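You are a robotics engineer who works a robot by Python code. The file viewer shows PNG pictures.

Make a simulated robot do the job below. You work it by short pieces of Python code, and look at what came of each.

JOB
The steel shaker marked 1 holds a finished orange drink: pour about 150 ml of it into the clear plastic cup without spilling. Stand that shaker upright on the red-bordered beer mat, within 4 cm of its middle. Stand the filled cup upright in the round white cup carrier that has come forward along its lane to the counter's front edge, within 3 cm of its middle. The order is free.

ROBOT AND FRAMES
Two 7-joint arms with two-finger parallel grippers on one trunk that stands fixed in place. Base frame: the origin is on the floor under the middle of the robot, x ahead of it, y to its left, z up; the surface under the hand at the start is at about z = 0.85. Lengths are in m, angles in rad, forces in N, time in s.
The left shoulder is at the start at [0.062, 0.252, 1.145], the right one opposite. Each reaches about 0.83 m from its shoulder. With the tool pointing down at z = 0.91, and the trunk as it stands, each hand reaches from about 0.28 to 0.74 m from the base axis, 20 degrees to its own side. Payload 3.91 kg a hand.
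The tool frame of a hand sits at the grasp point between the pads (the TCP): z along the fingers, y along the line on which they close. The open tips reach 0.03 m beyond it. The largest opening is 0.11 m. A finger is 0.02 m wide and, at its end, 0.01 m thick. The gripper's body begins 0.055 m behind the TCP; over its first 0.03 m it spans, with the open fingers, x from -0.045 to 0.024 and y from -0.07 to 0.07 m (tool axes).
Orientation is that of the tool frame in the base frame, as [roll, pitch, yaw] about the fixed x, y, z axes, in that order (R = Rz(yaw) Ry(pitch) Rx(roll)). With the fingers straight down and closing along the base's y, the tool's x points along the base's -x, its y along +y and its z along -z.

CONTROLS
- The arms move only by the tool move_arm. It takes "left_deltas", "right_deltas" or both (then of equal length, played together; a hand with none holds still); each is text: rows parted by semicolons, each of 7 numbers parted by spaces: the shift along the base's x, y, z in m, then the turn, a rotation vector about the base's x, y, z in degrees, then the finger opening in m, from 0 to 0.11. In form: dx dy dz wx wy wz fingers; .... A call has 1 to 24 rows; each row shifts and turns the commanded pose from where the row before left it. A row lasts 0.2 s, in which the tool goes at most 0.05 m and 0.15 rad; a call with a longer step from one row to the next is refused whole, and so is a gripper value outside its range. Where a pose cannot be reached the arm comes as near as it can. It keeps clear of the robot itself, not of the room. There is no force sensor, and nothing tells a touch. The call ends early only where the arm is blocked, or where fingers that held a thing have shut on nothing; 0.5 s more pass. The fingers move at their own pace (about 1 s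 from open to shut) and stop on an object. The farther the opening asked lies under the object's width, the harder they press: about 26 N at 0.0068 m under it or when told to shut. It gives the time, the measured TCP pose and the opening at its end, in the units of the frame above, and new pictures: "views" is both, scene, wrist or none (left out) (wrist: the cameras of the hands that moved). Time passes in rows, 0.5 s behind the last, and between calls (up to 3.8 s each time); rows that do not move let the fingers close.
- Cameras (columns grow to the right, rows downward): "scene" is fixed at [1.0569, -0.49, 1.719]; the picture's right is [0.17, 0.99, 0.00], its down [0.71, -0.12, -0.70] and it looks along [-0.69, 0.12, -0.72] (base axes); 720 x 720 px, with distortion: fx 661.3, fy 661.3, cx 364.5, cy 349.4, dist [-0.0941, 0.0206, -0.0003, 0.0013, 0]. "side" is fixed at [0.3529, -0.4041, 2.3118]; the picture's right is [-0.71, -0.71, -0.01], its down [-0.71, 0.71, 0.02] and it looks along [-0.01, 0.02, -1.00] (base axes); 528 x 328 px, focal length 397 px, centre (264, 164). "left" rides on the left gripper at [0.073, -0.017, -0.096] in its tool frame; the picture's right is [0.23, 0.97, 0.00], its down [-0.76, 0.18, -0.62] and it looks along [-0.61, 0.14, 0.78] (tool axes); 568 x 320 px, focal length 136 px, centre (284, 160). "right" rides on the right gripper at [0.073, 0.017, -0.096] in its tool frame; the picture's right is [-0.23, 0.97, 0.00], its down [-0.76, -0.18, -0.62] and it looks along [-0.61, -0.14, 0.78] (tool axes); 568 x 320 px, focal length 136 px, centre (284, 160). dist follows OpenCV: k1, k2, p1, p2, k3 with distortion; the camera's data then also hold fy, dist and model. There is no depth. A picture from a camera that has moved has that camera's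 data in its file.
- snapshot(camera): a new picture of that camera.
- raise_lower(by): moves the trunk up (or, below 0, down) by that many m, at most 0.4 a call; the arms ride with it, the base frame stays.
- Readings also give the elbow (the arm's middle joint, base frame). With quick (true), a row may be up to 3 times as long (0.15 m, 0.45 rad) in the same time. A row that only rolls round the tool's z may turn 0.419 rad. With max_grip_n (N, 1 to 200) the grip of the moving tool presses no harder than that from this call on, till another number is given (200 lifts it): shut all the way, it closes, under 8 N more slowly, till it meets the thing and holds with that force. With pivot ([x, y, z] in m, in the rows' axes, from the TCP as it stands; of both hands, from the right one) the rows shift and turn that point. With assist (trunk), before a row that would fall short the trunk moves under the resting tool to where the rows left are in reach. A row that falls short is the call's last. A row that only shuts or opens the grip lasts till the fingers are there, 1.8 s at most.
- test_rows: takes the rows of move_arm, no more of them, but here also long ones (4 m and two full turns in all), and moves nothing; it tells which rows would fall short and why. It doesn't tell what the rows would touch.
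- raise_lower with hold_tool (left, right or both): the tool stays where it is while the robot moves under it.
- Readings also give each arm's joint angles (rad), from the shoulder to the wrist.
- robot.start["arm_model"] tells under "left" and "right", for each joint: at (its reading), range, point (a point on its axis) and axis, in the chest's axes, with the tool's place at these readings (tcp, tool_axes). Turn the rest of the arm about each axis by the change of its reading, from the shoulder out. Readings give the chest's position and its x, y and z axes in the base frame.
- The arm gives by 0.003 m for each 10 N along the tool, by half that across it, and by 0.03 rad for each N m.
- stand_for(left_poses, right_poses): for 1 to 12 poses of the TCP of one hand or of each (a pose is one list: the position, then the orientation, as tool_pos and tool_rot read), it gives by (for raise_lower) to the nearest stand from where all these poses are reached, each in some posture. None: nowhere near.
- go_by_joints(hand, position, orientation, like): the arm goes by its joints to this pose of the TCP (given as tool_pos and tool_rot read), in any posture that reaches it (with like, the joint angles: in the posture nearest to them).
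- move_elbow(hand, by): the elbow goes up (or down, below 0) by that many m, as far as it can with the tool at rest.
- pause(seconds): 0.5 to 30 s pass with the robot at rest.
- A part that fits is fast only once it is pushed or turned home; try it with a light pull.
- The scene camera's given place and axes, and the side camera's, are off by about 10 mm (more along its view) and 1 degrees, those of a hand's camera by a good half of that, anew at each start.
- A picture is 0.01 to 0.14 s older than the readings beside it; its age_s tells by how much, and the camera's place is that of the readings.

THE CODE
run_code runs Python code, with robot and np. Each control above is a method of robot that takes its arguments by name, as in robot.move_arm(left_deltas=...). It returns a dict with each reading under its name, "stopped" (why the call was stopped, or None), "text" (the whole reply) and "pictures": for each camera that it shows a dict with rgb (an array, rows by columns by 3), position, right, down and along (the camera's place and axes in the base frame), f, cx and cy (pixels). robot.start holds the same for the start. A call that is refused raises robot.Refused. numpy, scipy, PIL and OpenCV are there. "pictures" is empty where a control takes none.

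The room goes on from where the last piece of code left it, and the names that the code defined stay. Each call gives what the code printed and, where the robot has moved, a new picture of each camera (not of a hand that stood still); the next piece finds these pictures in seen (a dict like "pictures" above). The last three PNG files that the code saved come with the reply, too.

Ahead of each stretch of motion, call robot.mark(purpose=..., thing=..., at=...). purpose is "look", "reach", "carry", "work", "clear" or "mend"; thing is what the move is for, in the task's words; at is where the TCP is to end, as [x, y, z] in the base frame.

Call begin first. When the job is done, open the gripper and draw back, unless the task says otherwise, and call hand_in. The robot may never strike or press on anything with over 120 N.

Request:
begin()

```text
The code runs in /workdir/runs/start0.
time: 0.0
left_tool_pos: [0.3637, -0.0265, 1.3006]
left_tool_rot: [-3.141, 0.0, -3.141]
left_width: 0.1101
left_joint angles: [2.642, 0.063, -1.239, 1.353, 2.154, -2.002, 1.529]
left_elbow: [0.3307, 0.2441, 1.3468]
right_tool_pos: [0.2771, -0.3325, 1.2376]
right_tool_rot: [-3.141, 0.0, -3.14]
right_width: 0.1102
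right_joint angles: [0.552, 2.075, 0.66, 2.133, -0.709, 1.836, -2.304]
right_elbow: [0.0703, -0.5346, 1.3231]
trunk travel left (down, up): [-0.408, 0.106]
chest position: [0.0429, 0.0005, 1.1558]
chest axes: [[0.8991, 0.0002, -0.4378], [-0.0002, 1.0, 0.0], [0.4378, 0.0001, 0.8991]]
at 0 s; pictures: scene, right, left, side
```

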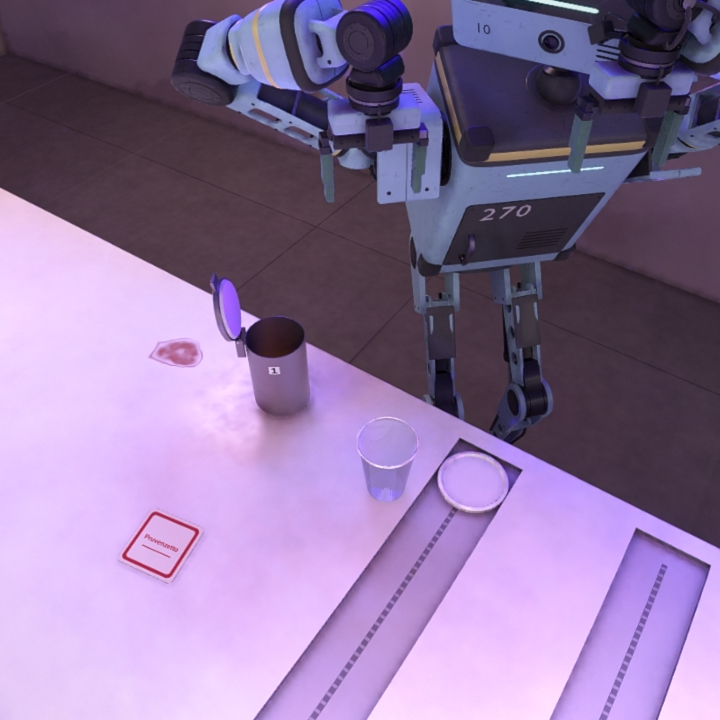

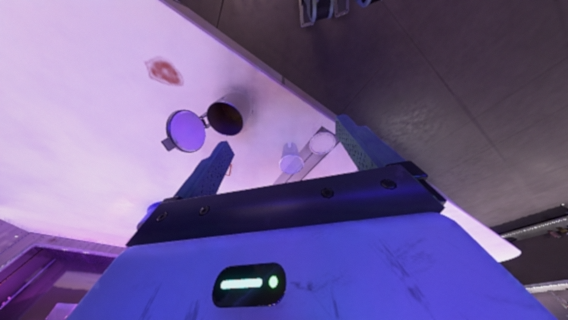

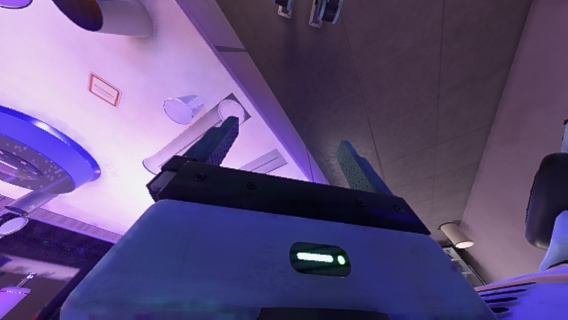

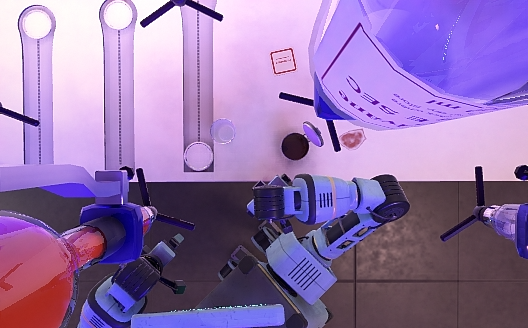

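```python
import numpy as np, cv2
from PIL import Image
S=robot.start
print(S.keys())
for k,v in S['pictures'].items():
    print(k,{a:(b if a!='rgb' else b.shape) for a,b in v.items()})
print(S['arm_model'])
print(S['text'])
def crop(p,box,scale,name):
    im=Image.fromarray(p['rgb'] if isinstance(p,dict) else p).crop(box)
    im=im.resize((int(im.width*scale),int(im.height*scale)),Image.BICUBIC); im.save(name)
P=S['pictures']
crop(P['scene'],(190,250,350,430),6,'a.png')
crop(P['scene'],(340,400,540,540),5,'b.png')
crop(P['side'],(0,0,528,328),2.5,'c.png')
```

```text
dict_keys(['stopped', 'text', 'time', 'left_tool_pos', 'left_tool_rot', 'left_width', 'left_joint angles', 'left_elbow', 'right_tool_pos', 'right_tool_rot', 'right_width', 'right_joint angles', 'right_elbow', 'trunk travel left (down, up)', 'chest position', 'chest axes', 'pictures', 'arm_model'])
scene {'position': array([ 1.0569, -0.49  ,  1.719 ]), 'right': array([0.1721, 0.9851, 0.    ]), 'down': array([ 0.7064, -0.1234, -0.697 ]), 'along': array([-0.6866,  0.12  , -0.7171]), 'f': 661.3, 'cx': 364.5, 'cy': 349.4, 'fy': 661.3, 'dist': array([-0.0941,  0.0206, -0.0003,  0.0013,  0.    ]), 'model': 'radial', 'age_s': 0.025, 'rgb': (720, 720, 3)}
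right {'position': array([ 0.2039, -0.3156,  1.3324]), 'right': array([ 2.269e-01,  9.739e-01, -8.000e-04]), 'down': array([ 0.7613, -0.1769,  0.6238]), 'along': array([ 0.6073, -0.1421, -0.7816]), 'f': 135.5, 'cx': 284.0, 'cy': 160.0, 'age_s': 0.054, 'rgb': (320, 568, 3)}
left {'position': array([ 0.2923, -0.0435,  1.3969]), 'right': array([-2.258e-01,  9.742e-01, -8.000e-04]), 'down': array([0.7613, 0.1769, 0.6239]), 'along': array([ 0.6079,  0.1402, -0.7815]), 'f': 135.5, 'cx': 284.0, 'cy': 160.0, 'age_s': 0.022, 'rgb': (320, 568, 3)}
side {'position': array([ 0.3529, -0.4041,  2.3118]), 'right': array([-0.7069, -0.7072, -0.0107]), 'down': array([-0.7072,  0.7066,  0.0216]), 'along': array([-0.0077,  0.0228, -0.9997]), 'f': 397.3, 'cx': 264.0, 'cy': 164.0, 'age_s': 0.041, 'rgb': (328, 528, 3)}
{'left': {'at': [2.64225, 0.06213, -1.23866, 1.35333, 2.15339, -2.00172, 1.52873], 'range': [[-1.15192, 2.96706], [-0.40143, 2.56563], [-2.56563, 2.56563], [0.03491, 2.51327], [-2.86234, 2.86234], [-2.00713, 2.00713], [-3.00197, 3.00197]], 'point': [[0.02, 0.182, 0.0], [0.02, 0.252, 0.0], [0.0677, 0.2582, 0.0875], [0.1713, 0.2444, 0.2978], [0.1724, 0.163, 0.3607], [0.1413, -0.0266, 0.4425], [0.1654, -0.0266, 0.3931]], 'axis': [[0.0, -1.0, 0.0], [-0.8779, 0.0, 0.4789], [-0.478, -0.0621, -0.8762], [0.8396, -0.3254, -0.435], [0.1489, 0.9079, -0.3919], [-0.8982, -0.0417, -0.4377], [-0.4381, -0.0003, 0.8989]], 'slides': [False, False, False, False, False, False, False], 'tcp': [0.2245, -0.0266, 0.2717], 'tool_axes': [[-0.8989, 0.0004, -0.4381], [0.0003, 1.0, 0.0004], [0.4381, 0.0003, -0.8989]]}, 'right': {'at': [0.5517, 2.0752, 0.65973, 2.13192, -0.70878, 1.83574, -2.30453], 'range': [[-1.15192, 2.96706], [-0.40143, 2.56563], [-2.56563, 2.56563], [0.03491, 2.51327], [-2.86234, 2.86234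], [-2.00713, 2.00713], [-3.00197, 3.00197]], 'point': [[0.02, -0.182, 0.0], [0.02, -0.252, 0.0], [-0.0053, -0.3394, 0.0411], [-0.0526, -0.5345, 0.1631], [-0.0069, -0.4815, 0.2384], [0.0905, -0.3318, 0.3468], [0.1146, -0.3318, 0.2973]], 'axis': [[0.0, -1.0, 0.0], [-0.8516, 0.0, -0.5241], [-0.2533, -0.8754, 0.4116], [-0.8846, 0.3819, 0.2678], [0.4664, 0.7167, 0.5185], [-0.6676, 0.6697, -0.3252], [0.4379, 0.0, -0.899]], 'slides': [False, False, False, False, False, False, False], 'tcp': [0.1737, -0.3318, 0.1759], 'tool_axes': [[-0.899, 0.0001, -0.4379], [0.0001, 1.0, 0.0], [0.4379, 0.0, -0.899]]}}
time: 0.0
left_tool_pos: [0.3637, -0.0265, 1.3006]
left_tool_rot: [-3.141, 0.0, -3.141]
left_width: 0.1101
left_joint angles: [2.642, 0.063, -1.239, 1.353, 2.154, -2.002, 1.529]
left_elbow: [0.3307, 0.2441, 1.3468]
right_tool_pos: [0.2771, -0.3325, 1.2376]
right_tool_rot: [-3.141, 0.0, -3.14]
right_width: 0.1102
right_joint angles: [0.552, 2.075, 0.66, 2.133, -0.709, 1.836, -2.304]
right_elbow: [0.0703, -0.5346, 1.3231]
trunk travel left (down, up): [-0.408, 0.106]
chest position: [0.0429, 0.0005, 1.1558]
chest axes: [[0.8991, 0.0002, -0.4378], [-0.0002, 1.0, 0.0], [0.4378, 0.0001, 0.8991]]
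at 0 s; pictures: a.png, b.png, c.png
```

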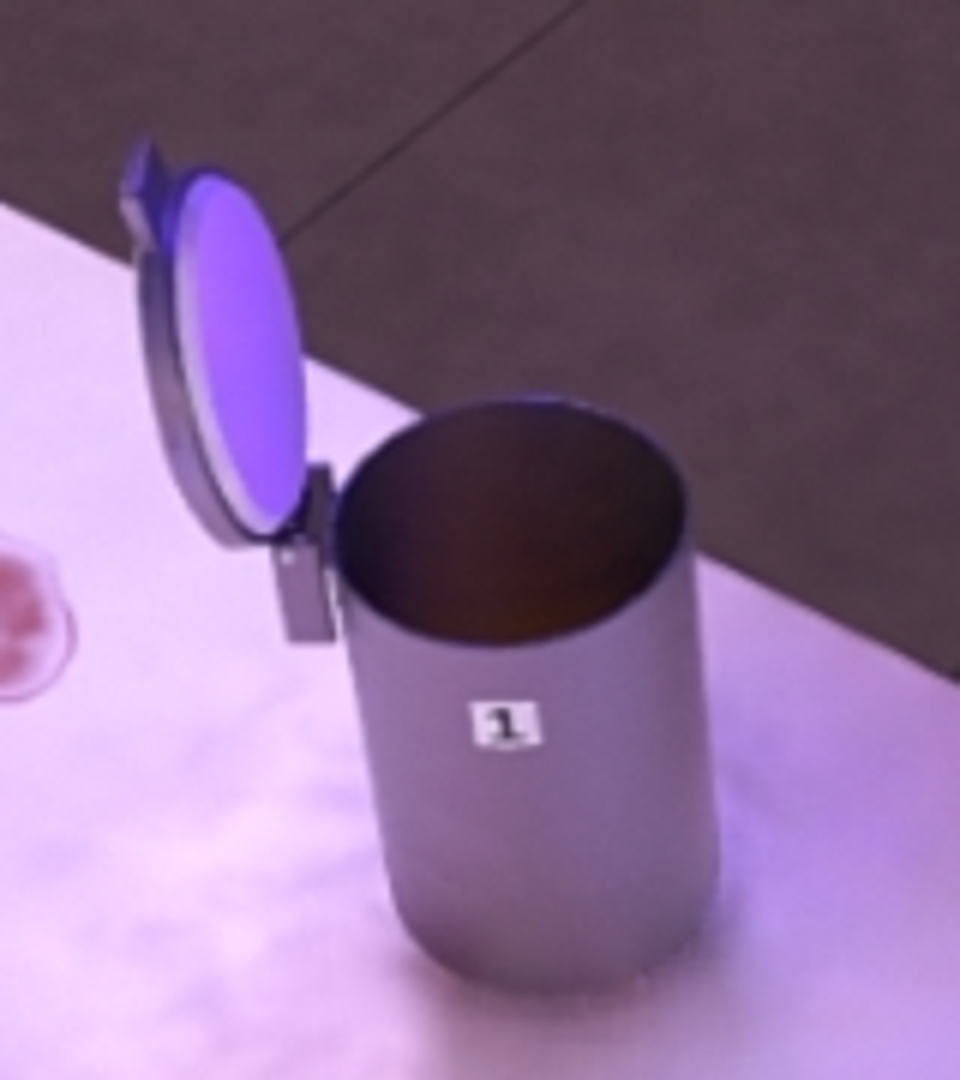

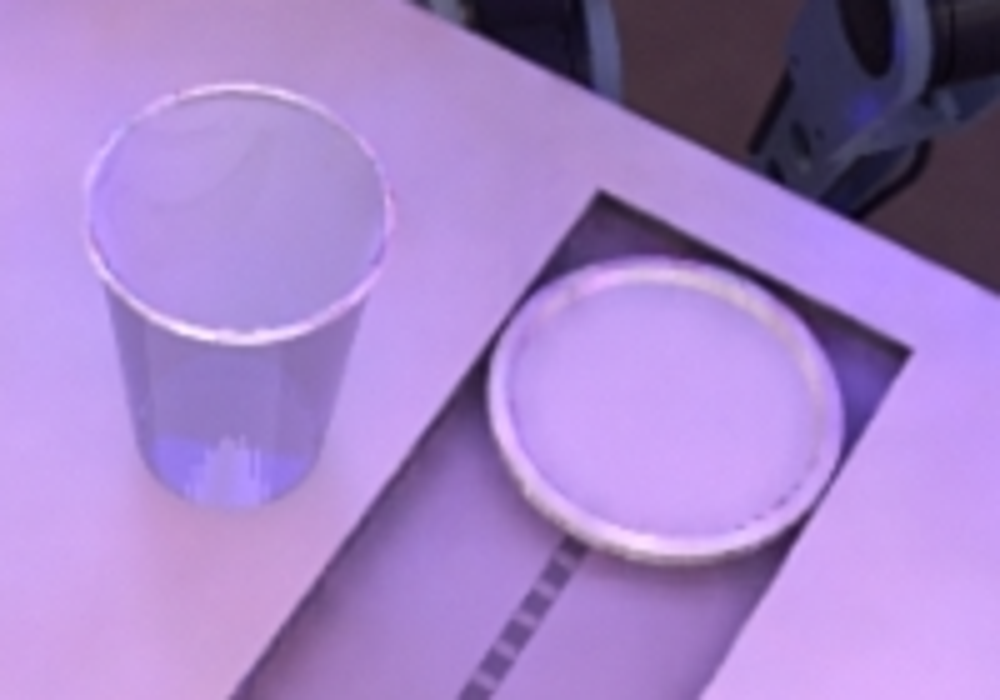

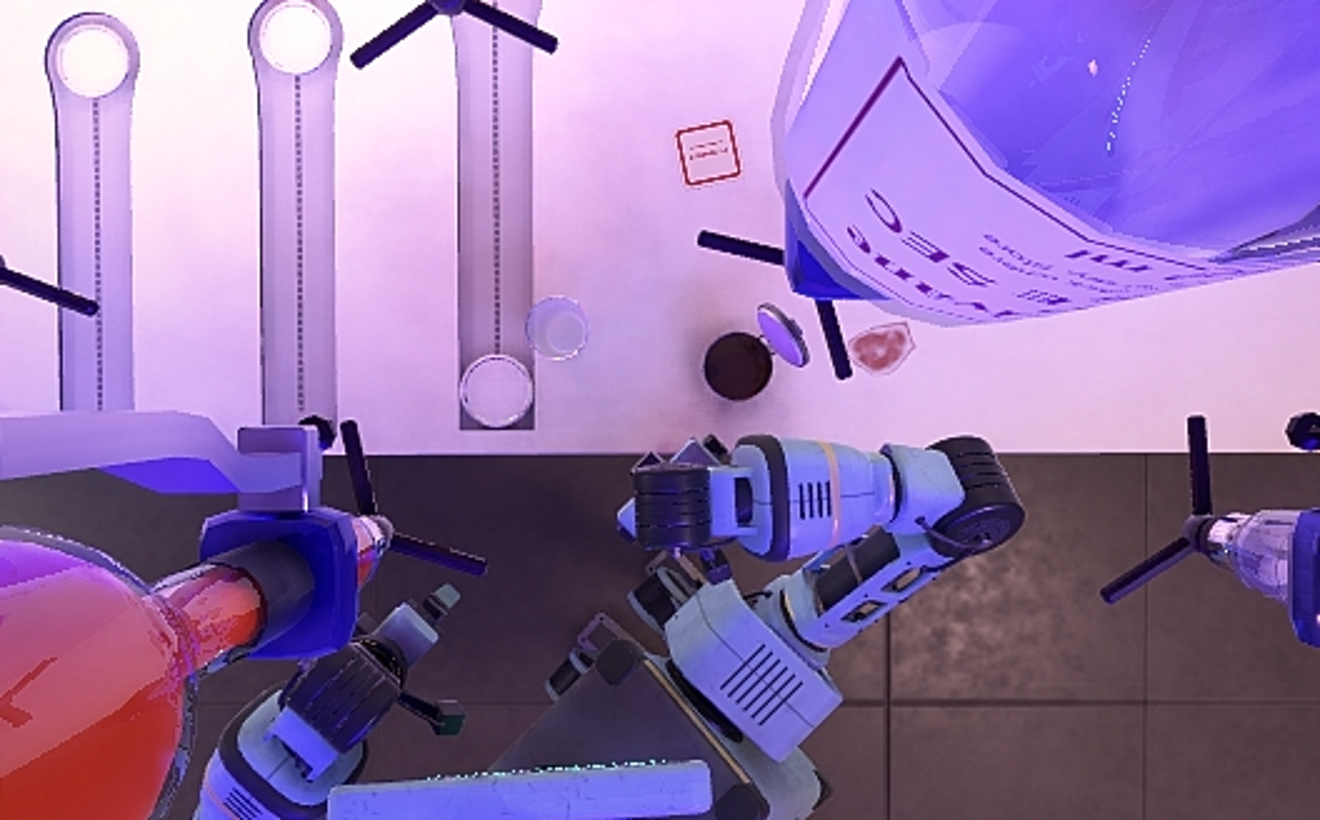

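```python
from scipy.spatial.transform import Rotation as Rot
from scipy.optimize import least_squares
def camR(c):
    R=np.array([c['right'],c['down'],c['along']],float)
    u,s,vt=np.linalg.svd(R); return u@vt
def Kof(c): return np.array([[c['f'],0,c['cx']],[0,c.get('fy',c['f']),c['cy']],[0,0,1.]])
def proj(c,X):
    X=np.atleast_2d(np.array(X,float))
    Y=(X-c['position'])@camR(c).T
    d=np.array(c.get('dist',np.zeros(5)),float)
    uv,_=cv2.projectPoints(Y.reshape(-1,1,3),np.zeros(3),np.zeros(3),Kof(c),d)
    return uv.reshape(-1,2)
def ray(c,uv):
    d=np.array(c.get('dist',np.zeros(5)),float)
    p=cv2.undistortPoints(np.array(uv,float).reshape(-1,1,2),Kof(c),d).reshape(-1,2)
    r=np.c_[p,np.ones(len(p))]@camR(c)
    return r/np.linalg.norm(r,axis=1,keepdims=True)
def onz(c,uv,z):
    r=ray(c,uv); o=c['position']
    return o+r*((z-o[2])/r[:,2])[:,None]
def tri(obs):
    A=np.zeros((3,3));b=np.zeros(3)
    for c,uv in obs:
        r=ray(c,uv)[0];M=np.eye(3)-np.outer(r,r);A+=M;b+=M@c['position']
    X=np.linalg.solve(A,b)
    return X,[np.round(proj(c,X)[0]-uv,1) for c,uv in obs]
def cropg(p,box,scale,name,step=10,pts=None):
    from PIL import ImageDraw
    im=Image.fromarray(p['rgb'] if isinstance(p,dict) else p).crop(box)
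    im=im.resize((int(im.width*scale),int(im.height*scale)),Image.BICUBIC)
    d=ImageDraw.Draw(im)
    if step:
      for x in range((box[0]//step+1)*step,box[2],step):
        X=(x+.5-box[0])*scale; d.line([(X,0),(X,8)],fill=(255,255,0)); d.text((X+2,8),str(x),fill=(255,255,0))
      for y in range((box[1]//step+1)*step,box[3],step):
        Y=(y+.5-box[1])*scale; d.line([(0,Y),(8,Y)],fill=(255,255,0)); d.text((10,Y-5),str(y),fill=(255,255,0))
    if pts is not None:
        for u,v in pts:
            X=(u+.5-box[0])*scale;Y=(v+.5-box[1])*scale
            d.ellipse([X-1.2,Y-1.2,X+1.2,Y+1.2],fill=(0,255,0))
    im.save(name)
cropg(P['side'],(170,100,340,190),7,'a.png')
cropg(P['right'],(140,50,360,200),5.5,'b.png')
cropg(P['left'],(0,0,300,180),4,'c.png',20)
```

```text
at 0 s; pictures: a.png, b.png, c.png
```

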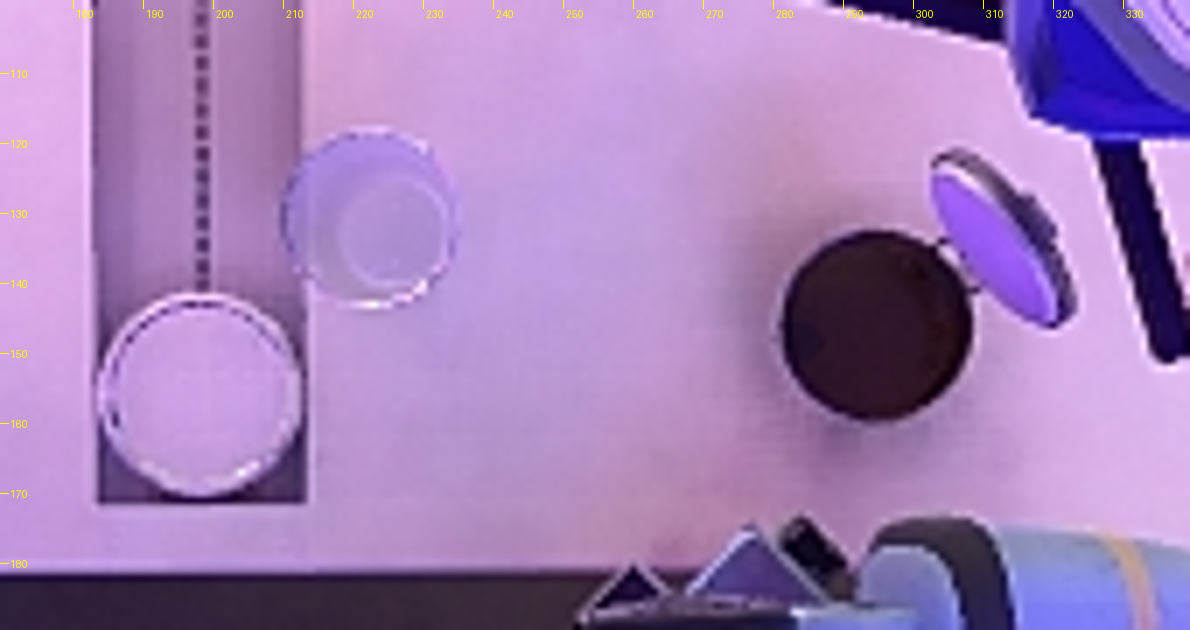

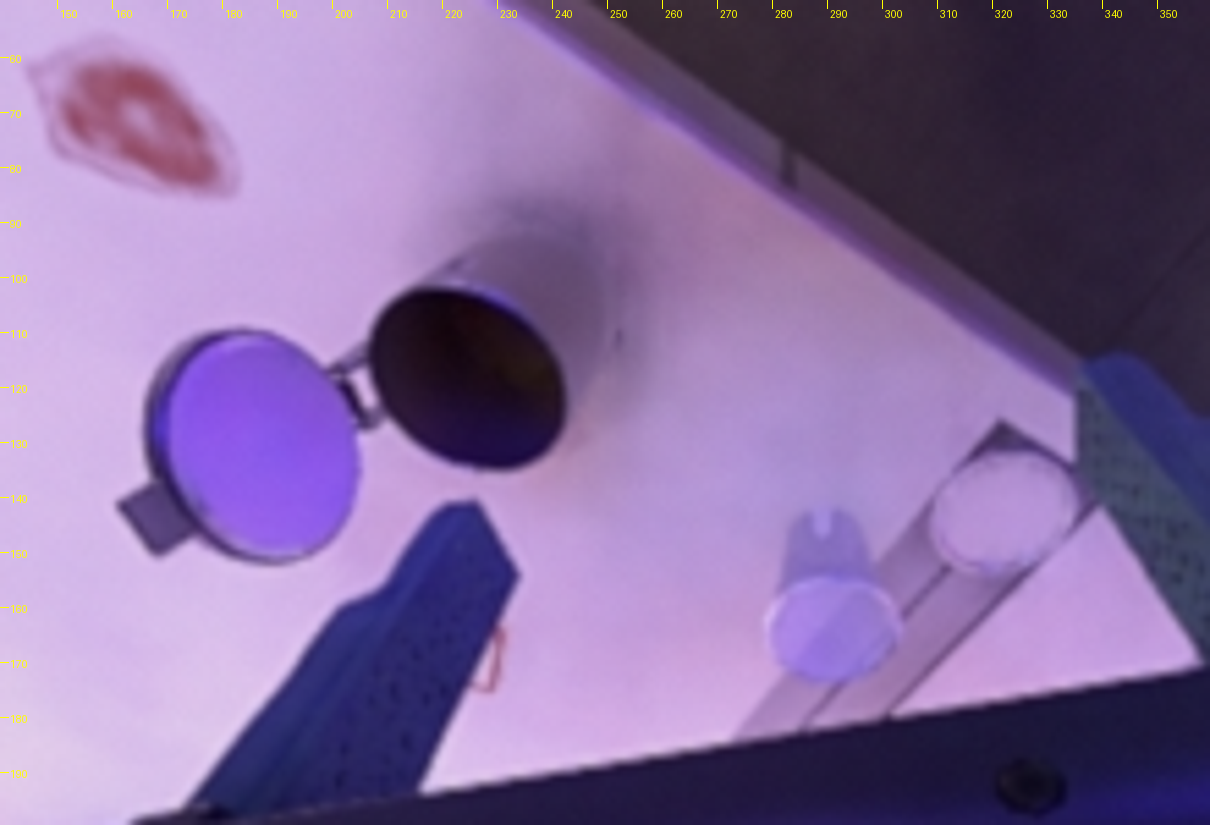

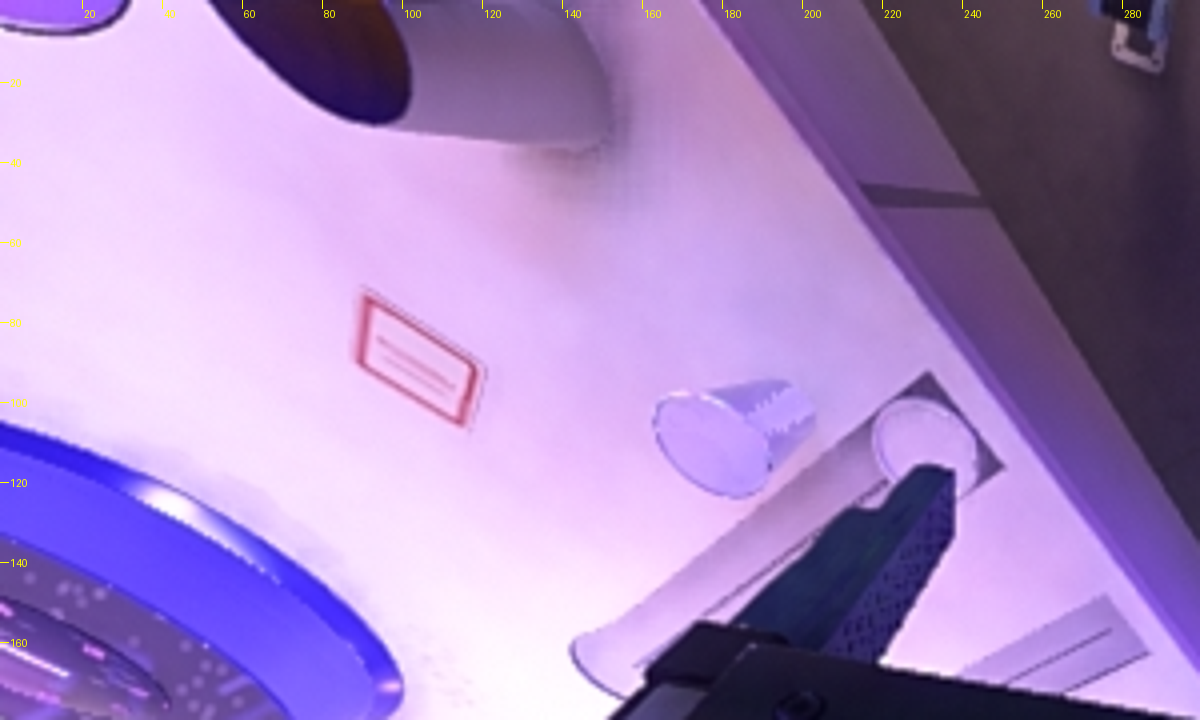

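```python
cropg(P['scene'],(105,495,220,595),9,'a.png')
cropg(P['scene'],(300,80,450,220),7,'b.png')
cropg(P['scene'],(550,60,720,200),6,'c.png')
```

```text
at 0 s; pictures: a.png, b.png, c.png
```

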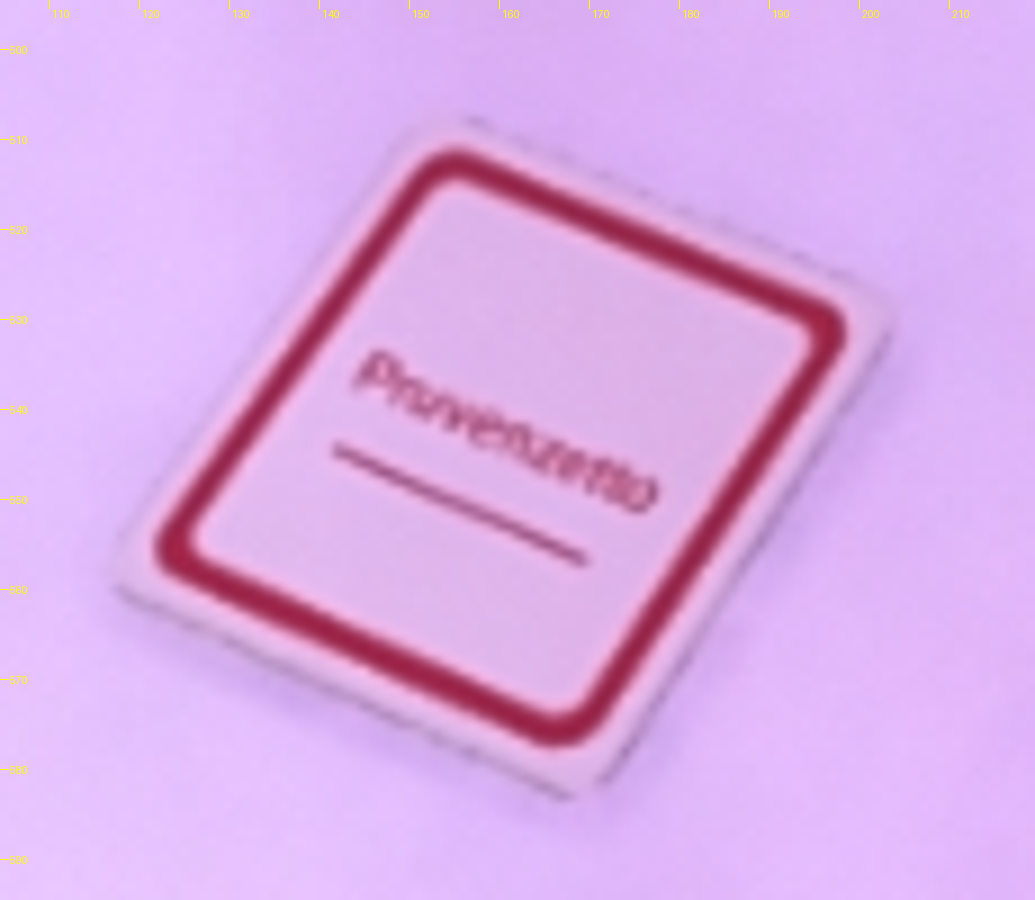

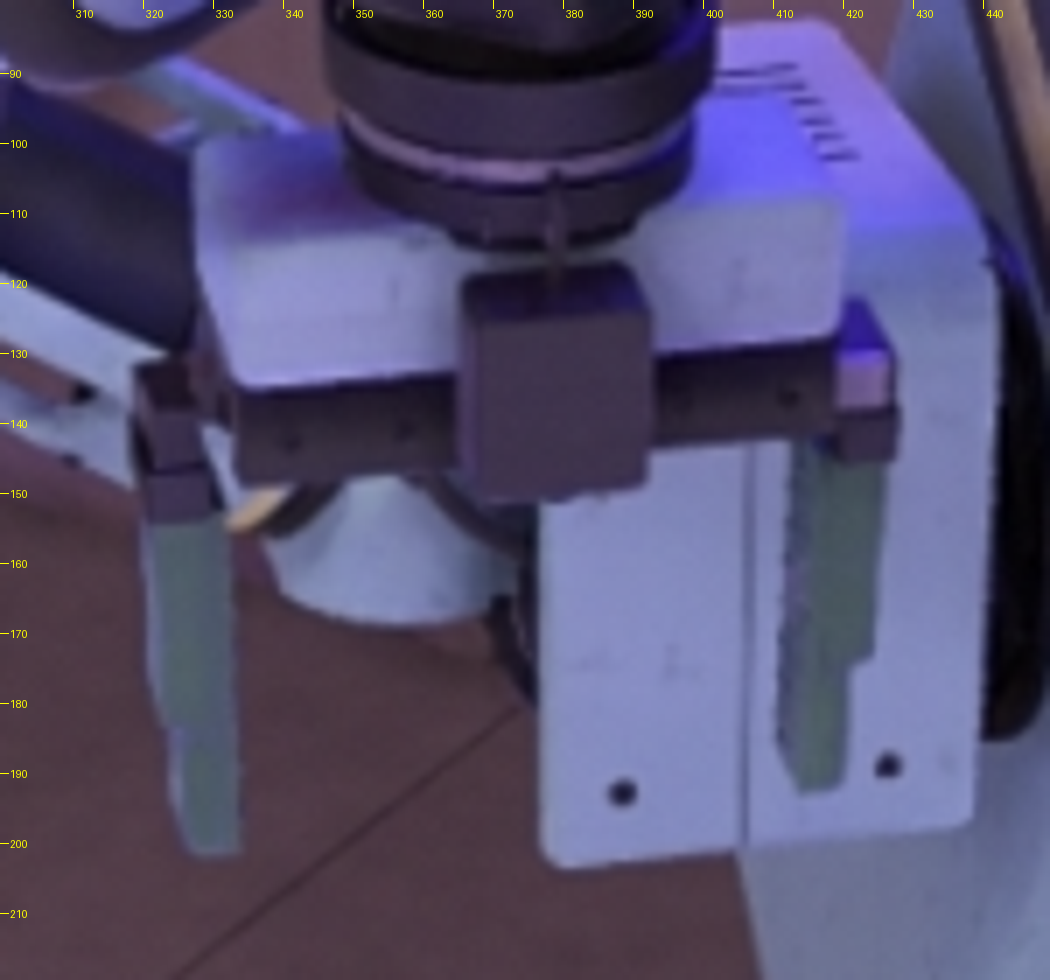

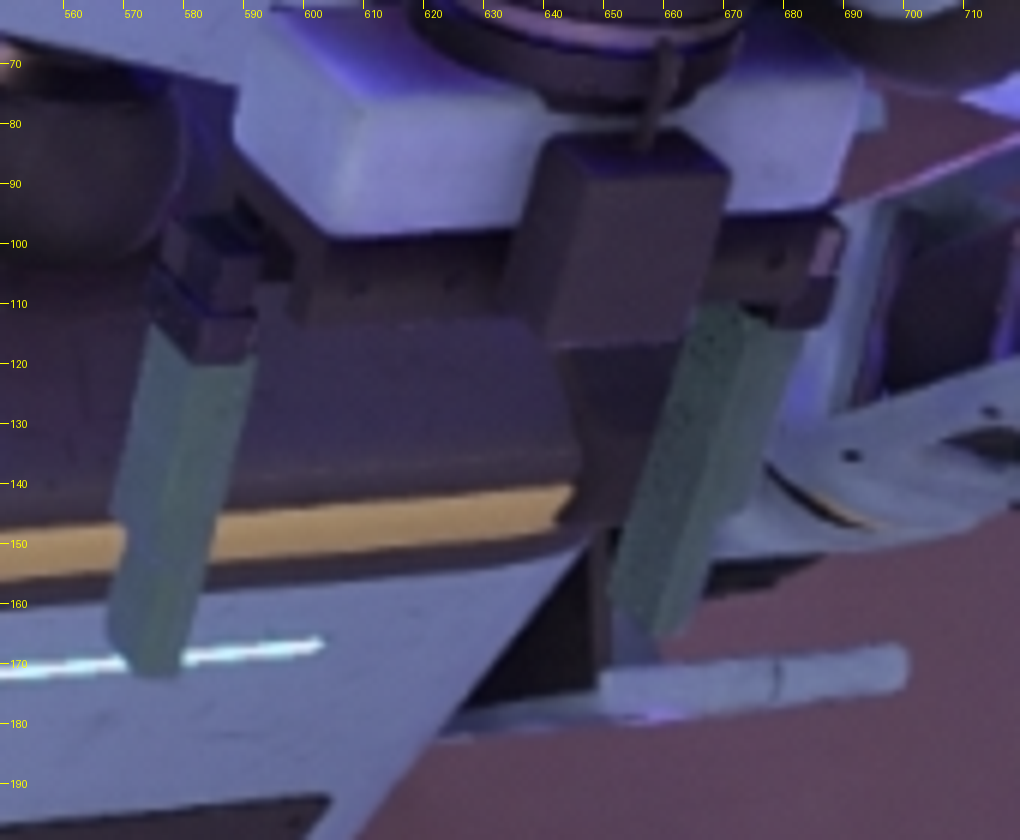

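```python
cropg(P['side'],(260,40,310,85),16,'a.png',5)
cropg(P['left'],(80,62,130,112),16,'b.png',5)
cropg(P['scene'],(610,505,720,590),9,'c.png')
```

```text
at 0 s; pictures: a.png, b.png, c.png
```

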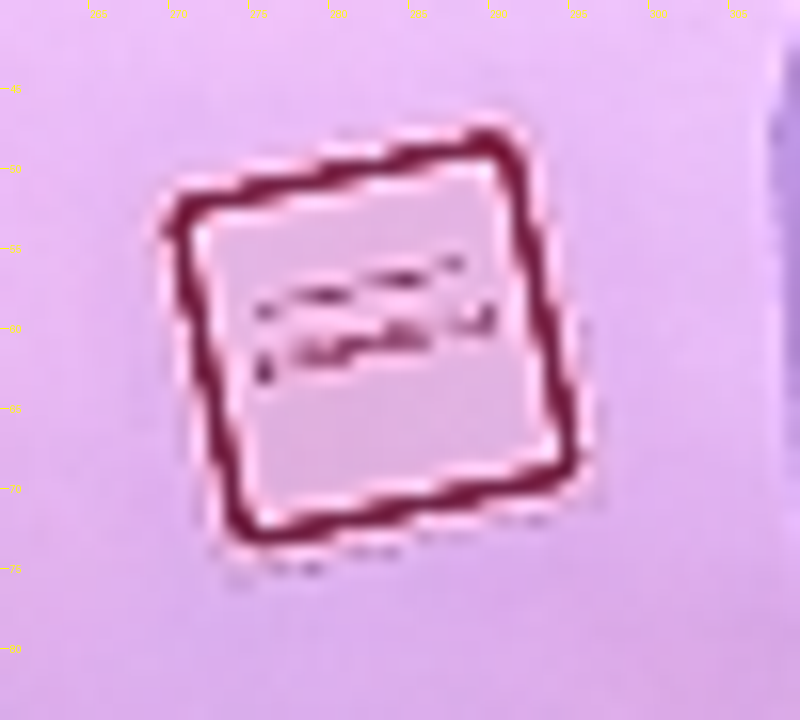

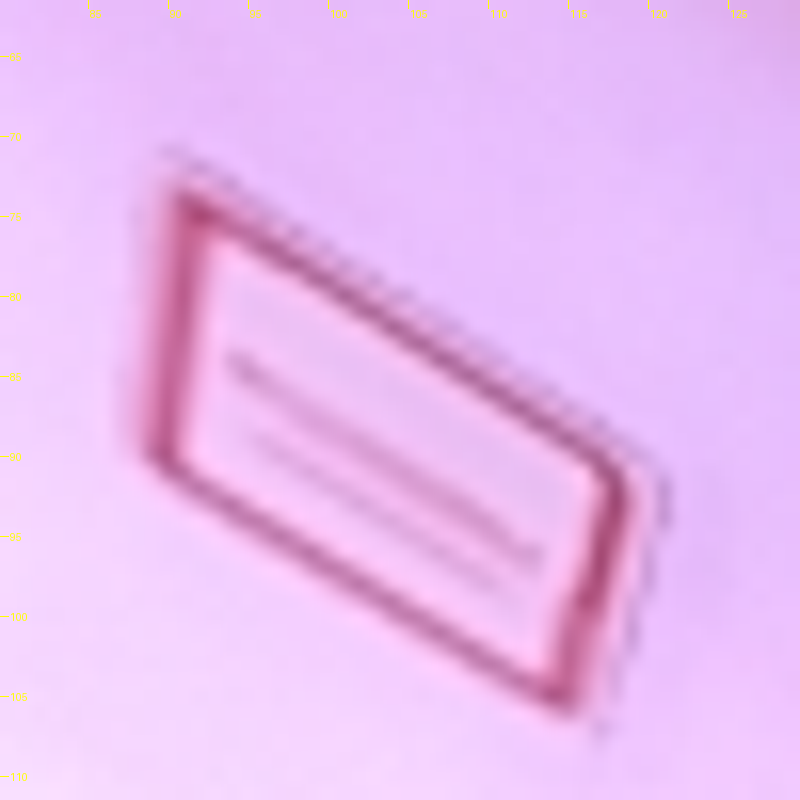

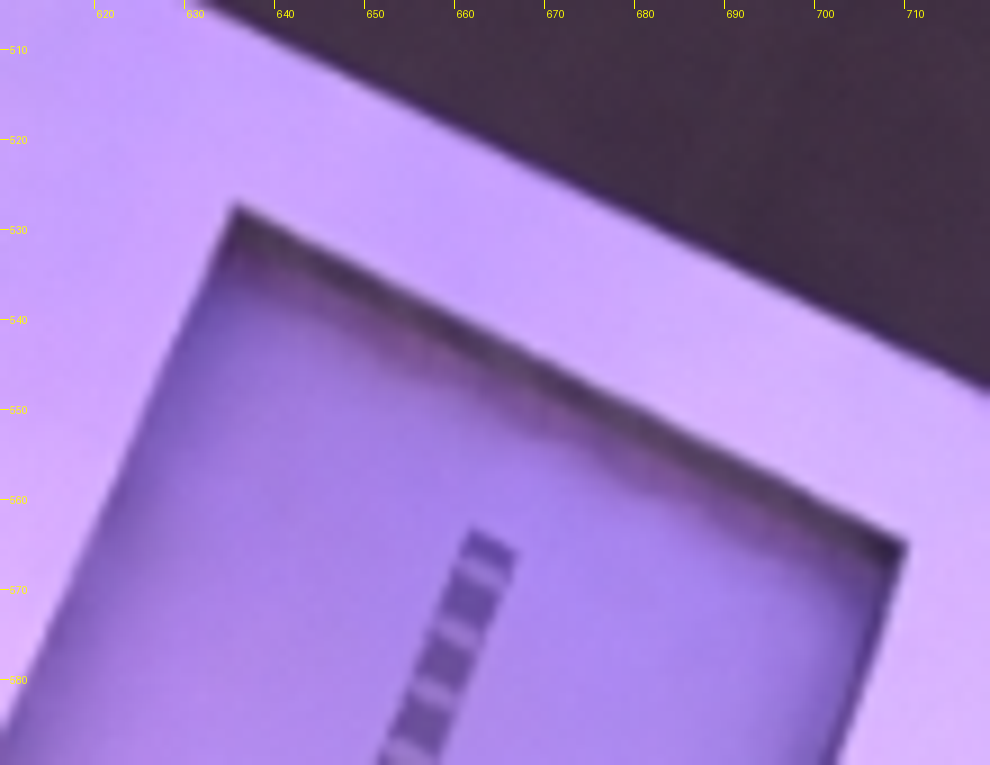

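```python
def px(box0,s,pts): return np.array(pts,float).reshape(-1,2)/s+np.array(box0)-0.5
def adj(c,p):
    d=dict(c); R=camR(c)@Rot.from_rotvec(p[3:6]).as_matrix().T
    d['position']=c['position']+p[:3]; d['right'],d['down'],d['along']=R; return d
def toolR(rot): return Rot.from_euler('xyz',rot).as_matrix()
# views: name -> (cam dict, camera id, tool R or None)
V={'scene':(P['scene'],'scene',None),'side':(P['side'],'side',None),
   'left':(P['left'],'left',toolR(S['left_tool_rot'])),'right':(P['right'],'right',toolR(S['right_tool_rot']))}
PT=[]  # view, point name, uv
def addp(v,names,box0,s,pts):
    for n,uv in zip(names,px(box0,s,pts)): PT.append((v,n,uv))
addp('scene',['A1','B1'],(340,400),5,[(598,190),(913,350)])
addp('scene',['A2','B2'],(610,505),9,[(235,203),(908,542)])
addp('scene',['mBR','mBL','mTL','mTR'],(105,495),9,[(447,152),(842,320),(572,745),(160,555)])
addp('side',['mTL','mTR','mBR','mBL'],(260,40),16,[(178,207),(505,140),(575,472),(243,543)])
addp('left',['mBR','mBL','mTL','mTR'],(80,62),16,[(190,200),(620,470),(562,710),(160,468)])
addp('side',['A1','B1'],(170,100),7,[(307,503),(97,503)])
addp('left',['A1','B1','A2','B2'],(0,0),4,[(928,371),(1005,467),(1106,594),(1151,654)])
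addp('right',['A1'],(140,50),5.5,[(1001,419)])
KN=[] # view, known xyz, uv
for h,b,s,pts in (('right',(300,80),7,[(214,856),(820,792)]),('left',(550,60),6,[(154,680),(668,638)])):
    for sg,uv in zip((-1,1),px(b,s,pts)):
        KN.append(('scene',np.array(S[h+'_tool_pos'])+[0.01,sg*0.06,-0.03],uv))
CI=[] # view, circle, uvs
CI.append(('scene','srim',px((190,250),6,[(335,530),(360,462),(430,413),(530,397),(620,418),(675,465),(690,515),(665,580),(590,630),(500,647),(410,630),(355,587)])))
CI.append(('scene','sbot',px((190,250),6,[(400,925),(450,975),(550,998),(650,972),(708,915)])))
CI.append(('side','srim',px((170,100),7,[(780,325),(808,257),(877,229),(945,257),(974,325),(945,393),(877,421),(808,393)])))
CI.append(('right','srim',px((140,50),5.5,[(369,350),(390,303),(440,285),(500,298),(550,345),(567,405),(548,452),(500,471),(440,455),(390,410)])))
CI.append(('left','srim',px((0,0),4,[(210,2),(260,62),(320,108),(375,125),(405,107),(412,75),(400,35),(378,2)])))
CI.append(('scene','crim',px((340,400),5,[(88,212),(115,140),(170,102),(235,89),(310,107),(370,155),(391,215),(372,280),(315,325),(245,338),(170,322),(112,275)])))
CI.append(('scene','cbot',px((340,400),5,[(147,465),(180,497),(230,509),(280,498),(315,465)])))
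CI.append(('side','crim',px((170,100),7,[(282,218),(308,155),(371,129),(434,155),(459,218),(434,280),(371,305),(308,280)])))
CI.append(('side','cbot',px((170,100),7,[(341,230),(395,176),(449,230),(395,284)])))
CI.append(('right','crim',px((140,50),5.5,[(768,628),(790,588),(833,576),(880,592),(901,630),(880,668),(835,683),(788,667)])))
CI.append(('left','crim',px((0,0),4,[(654,420),(668,397),(695,393),(745,418),(771,462),(760,490),(735,497),(680,470)])))
CI.append(('scene','car',px((340,400),5,[(488,390),(530,297),(650,254),(770,295),(843,420),(800,518),(680,559),(545,512)])))
CI.append(('side','car',px((170,100),7,[(97,394),(127,321),(200,291),(272,321),(303,394),(272,467),(200,497),(127,467)])))
CI.append(('right','car',px((140,50),5.5,[(930,518),(955,470),(1010,448),(1060,465),(1050,555),(995,575),(948,558)])))
CI.append(('left','car',px((0,0),4,[(872,432),(885,405),(912,396),(955,413),(978,460),(885,468)])))
def solve(verbose=True):
    names=sorted({n for _,n,_ in PT}); cams=['scene','side','left','right']
    init={}
    for n in names:
        v,_,uv=[o for o in PT if o[1]==n][0]; init[n]=onz(V[v][0],uv,0.85)[0,:2]
    g0=dict(zt=.85,sx=.32,sy=-.49,sh=.15,sr=.045,srb=.043,cx=.52,cy=-.35,ch=.12,cr=.043,crb=.028,kx=.53,ky=-.22,kz=0.0,kr=.053)
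    x0=np.r_[np.zeros(24),list(g0.values()),np.concatenate([init[n] for n in names])]
    def unpack(x):
        cp={c:x[6*i:6*i+6] for i,c in enumerate(cams)}
        g=dict(zip(g0,x[24:24+len(g0)])); pts={n:np.r_[x[24+len(g0)+2*i:][:2],g['zt']+(0.002 if n[0]=='m' else 0)] for i,n in enumerate(names)}
        C={}
        for v,(c,i,R) in V.items():
            p=cp[i] if R is None else np.r_[R@cp[i][:3],R@cp[i][3:]]
            C[v]=adj(c,p)
        return cp,g,pts,C
    def circ(g): return dict(srim=(g['sx'],g['sy'],g['zt']+g['sh'],g['sr']),sbot=(g['sx'],g['sy'],g['zt'],g['srb']),crim=(g['cx'],g['cy'],g['zt']+g['ch'],g['cr']),cbot=(g['cx'],g['cy'],g['zt'],g['crb']),car=(g['kx'],g['ky'],g['zt']+g['kz'],g['kr']))
    def res(x,show=False):
        cp,g,pts,C=unpack(x); r=[]
        for c in cams:
            k=1 if c in('scene','side') else .55
            r+=list(cp[c][:3]/(0.008*k))+list(cp[c][3:]/(0.012*k))
        r.append((g['zt']-.85)/.006)
        for v,n,uv in PT:
            e=(proj(C[v],pts[n])[0]-uv); r+=list(e/.5)
            if show: print(v,n,e.round(1))
        for v,X,uv in KN:
            e=(proj(C[v],X)[0]-uv); r+=list(e/1.2)
            if show: print(v,'known',e.round(1))
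        cc=circ(g)
        for v,n,uv in CI:
            x_,y_,z_,rr=cc[n]; Q=onz(C[v],uv,z_); d=Q[:,:2]-[x_,y_]
            N=np.c_[np.array([x_,y_])+rr*d/np.linalg.norm(d,axis=1,keepdims=True),np.full(len(d),z_)]
            e=np.linalg.norm(proj(C[v],N)-uv,axis=1)*np.sign(np.linalg.norm(d,axis=1)-rr); r+=list(e/.7)
            if show: print(v,n,e.round(1))
        return np.array(r)
    o=least_squares(res,x0,x_scale=0.01)
    cp,g,pts,C=unpack(o.x); sd=np.sqrt(np.diag(np.linalg.inv(o.jac.T@o.jac)))
    if verbose: res(o.x,True)
    for c in cams: print(c,cp[c].round(4))
    print({k:(round(v,4),round(s,4)) for (k,v),s in zip(g.items(),sd[24:])})
    print({k:v.round(4) for k,v in pts.items()})
    return cp,g,pts,C
np.set_printoptions(suppress=True,legacy='1.25')
cp,g,pts,C=solve()
print('mat',np.mean([pts[k] for k in pts if k[0]=='m'],0))
```

```text
scene A1 [ 0.1 -0. ]
scene B1 [-0.2 -0.1]
scene A2 [ 0.1 -0. ]
scene B2 [-0.1  0.1]
scene mBR [0.  0.1]
scene mBL [ 0.1 -0. ]
scene mTL [-0.  -0.2]
scene mTR [ 0.2 -0. ]
side mTL [-0.1 -0.2]
side mTR [ 0.  -0.4]
side mBR [-0.1 -0. ]
side mBL [ 0.2 -0.1]
left mBR [-0.  -0.2]
left mBL [-0.1  0.2]
left mTL [0.  0.1]
left mTR [-0.2 -0.1]
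side A1 [-0.3 -0. ]
side B1 [-0.2  0.2]
left A1 [-0.3 -0.2]
left B1 [0.  0.3]
left A2 [-0.2 -0.1]
left B2 [ 0.4 -0.2]
right A1 [ 0. -0.]
scene known [ 0.3 -0.7]
scene known [-0.6 -0.3]
scene known [1.2 0.4]
scene known [-0.4  0.2]
scene srim [-0.2  0.6  0.6  0.1 -0.1 -0.   0.4  0.8  0.4  0.1 -0.  -0.4]
scene sbot [ 0.1  0.1 -0.   0.1 -0.3]
side srim [ 0.1  0.3  0.2  0.2  0.2 -0.  -0.2 -0. ]
right srim [ 0.1 -0.  -0.2  0.1 -0.2 -0.5 -0.2 -0.1 -0.4 -0.4]
left srim [-0.5 -0.1 -0.  -0.1 -0.4  0.5  0.1 -1.3]
scene crim [-0.2 -0.1 -0.   0.1 -0.4 -0.5 -0.4  0.1  0.2 -0.1 -0.2 -0.6]
scene cbot [ 0.1 -0.1 -0.4 -0.2  0.2]
side crim [ 0.3  0.3  0.2  0.2  0.1  0.1 -0.   0.2]
side cbot [ 0.3  0.5  0.2 -0.1]
right crim [-0.   0.6  0.4 -0.   0.3  0.8  0.8  0.2]
left crim [ 0.4  0.1  0.   0.2  0.3 -0.2 -0.1  0. ]
scene car [-0.4 -0.   0.4  0.  -0.1  0.  -0.   0.5]
side car [ 0.1 -0.  -0.1 -0.2 -0.1 -0.1  0.1  0.2]
right car [ 0.2  0.4  0.2 -0.3  0.3  0.2 -0.1]
left car [-0.   0.  -0.1 -0.2 -0.6 -0.7]
scene [-0.0052  0.0006 -0.009   0.0018 -0.0008 -0.0123]
side [-0.0049  0.0035  0.0088 -0.0042 -0.0007  0.0003]
left [ 0.0009 -0.0003 -0.0061  0.0156 -0.0017  0.002 ]
right [-0.0042  0.0046  0.0012 -0.0027  0.0014 -0.0044]
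{'zt': (0.8483, 0.0031), 'sx': (0.3082, 0.0027), 'sy': (-0.4909, 0.0016), 'sh': (0.1394, 0.0013), 'sr': (0.0458, 0.0003), 'srb': (0.0477, 0.0009), 'cx': (0.5192, 0.0023), 'cy': (-0.3556, 0.0015), 'ch': (0.1134, 0.0012), 'cr': (0.0426, 0.0003), 'crb': (0.0277, 0.0006), 'kx': (0.5323, 0.0024), 'ky': (-0.2218, 0.0017), 'kz': (-0.0024, 0.0013), 'kr': (0.0548, 0.0004)}
{'A1': array([ 0.4521, -0.22  ,  0.8483]), 'A2': array([ 0.6591, -0.0099,  0.8483]), 'B1': array([ 0.53  , -0.141 ,  0.8483]), 'B2': array([0.7374, 0.0693, 0.8483]), 'mBL': array([ 0.5457, -0.638 ,  0.8503]), 'mBR': array([ 0.5037, -0.7023,  0.8503]), 'mTL': array([ 0.612 , -0.6811,  0.8503]), 'mTR': array([ 0.5695, -0.7458,  0.8503])}
mat [ 0.55774204 -0.69178263  0.85028119]
at 0 s; pictures: none, as the robot has not moved
```

```python
def bright(rgb,k=4,gam=.8): return (np.clip(rgb/255.*k,0,1)**gam*255).astype(np.uint8)
def circle(x,y,z,r,n=60):
    t=np.linspace(0,2*np.pi,n,endpoint=False); return np.c_[x+r*np.cos(t),y+r*np.sin(t),np.full(n,z)]
cropg(bright(P['right']['rgb']),(195,88,255,145),16,'a.png',5)
cropg(bright(P['side']['rgb']),(272,118,328,168),16,'b.png',5)
cropg(bright(P['scene']['rgb'],3),(235,305,320,370),12,'c.png',5)
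# lid
lc=tri([(C['right'],px((140,50),5.5,[(258,446)])[0]),(C['side'],px((170,100),7,[(995,246)])[0]),(C['scene'],px((190,250),6,[(243,352)])[0])]);print('lid centre',lc)
hg=tri([(C['right'],px((140,50),5.5,[(350,400)])[0]),(C['side'],px((170,100),7,[(965,262)])[0]),(C['scene'],px((190,250),6,[(305,515)])[0])]);print('hinge',hg)
for X in (lc[0],hg[0]):
    d=X[:2]-[g['sx'],g['sy']];print(np.degrees(np.arctan2(d[1],d[0])),np.linalg.norm(d),X[2]-g['zt'])
```

```text
lid centre (array([ 0.29652302, -0.5527327 ,  1.04845969]), [array([2.4, 0.4]), array([ 0.7, -0.1]), array([-1.1, -1.3])])
hinge (array([ 0.30068825, -0.54388923,  0.99351567]), [array([ 1.3, -0.1]), array([ 0.3, -0.5]), array([-0.5, -1.1])])
-100.65532041526582 0.06293887765319651 0.20017849471867688
-98.02341792325085 0.05353420864811663 0.14523447905959275
at 0 s; pictures: a.png, b.png, c.png
```

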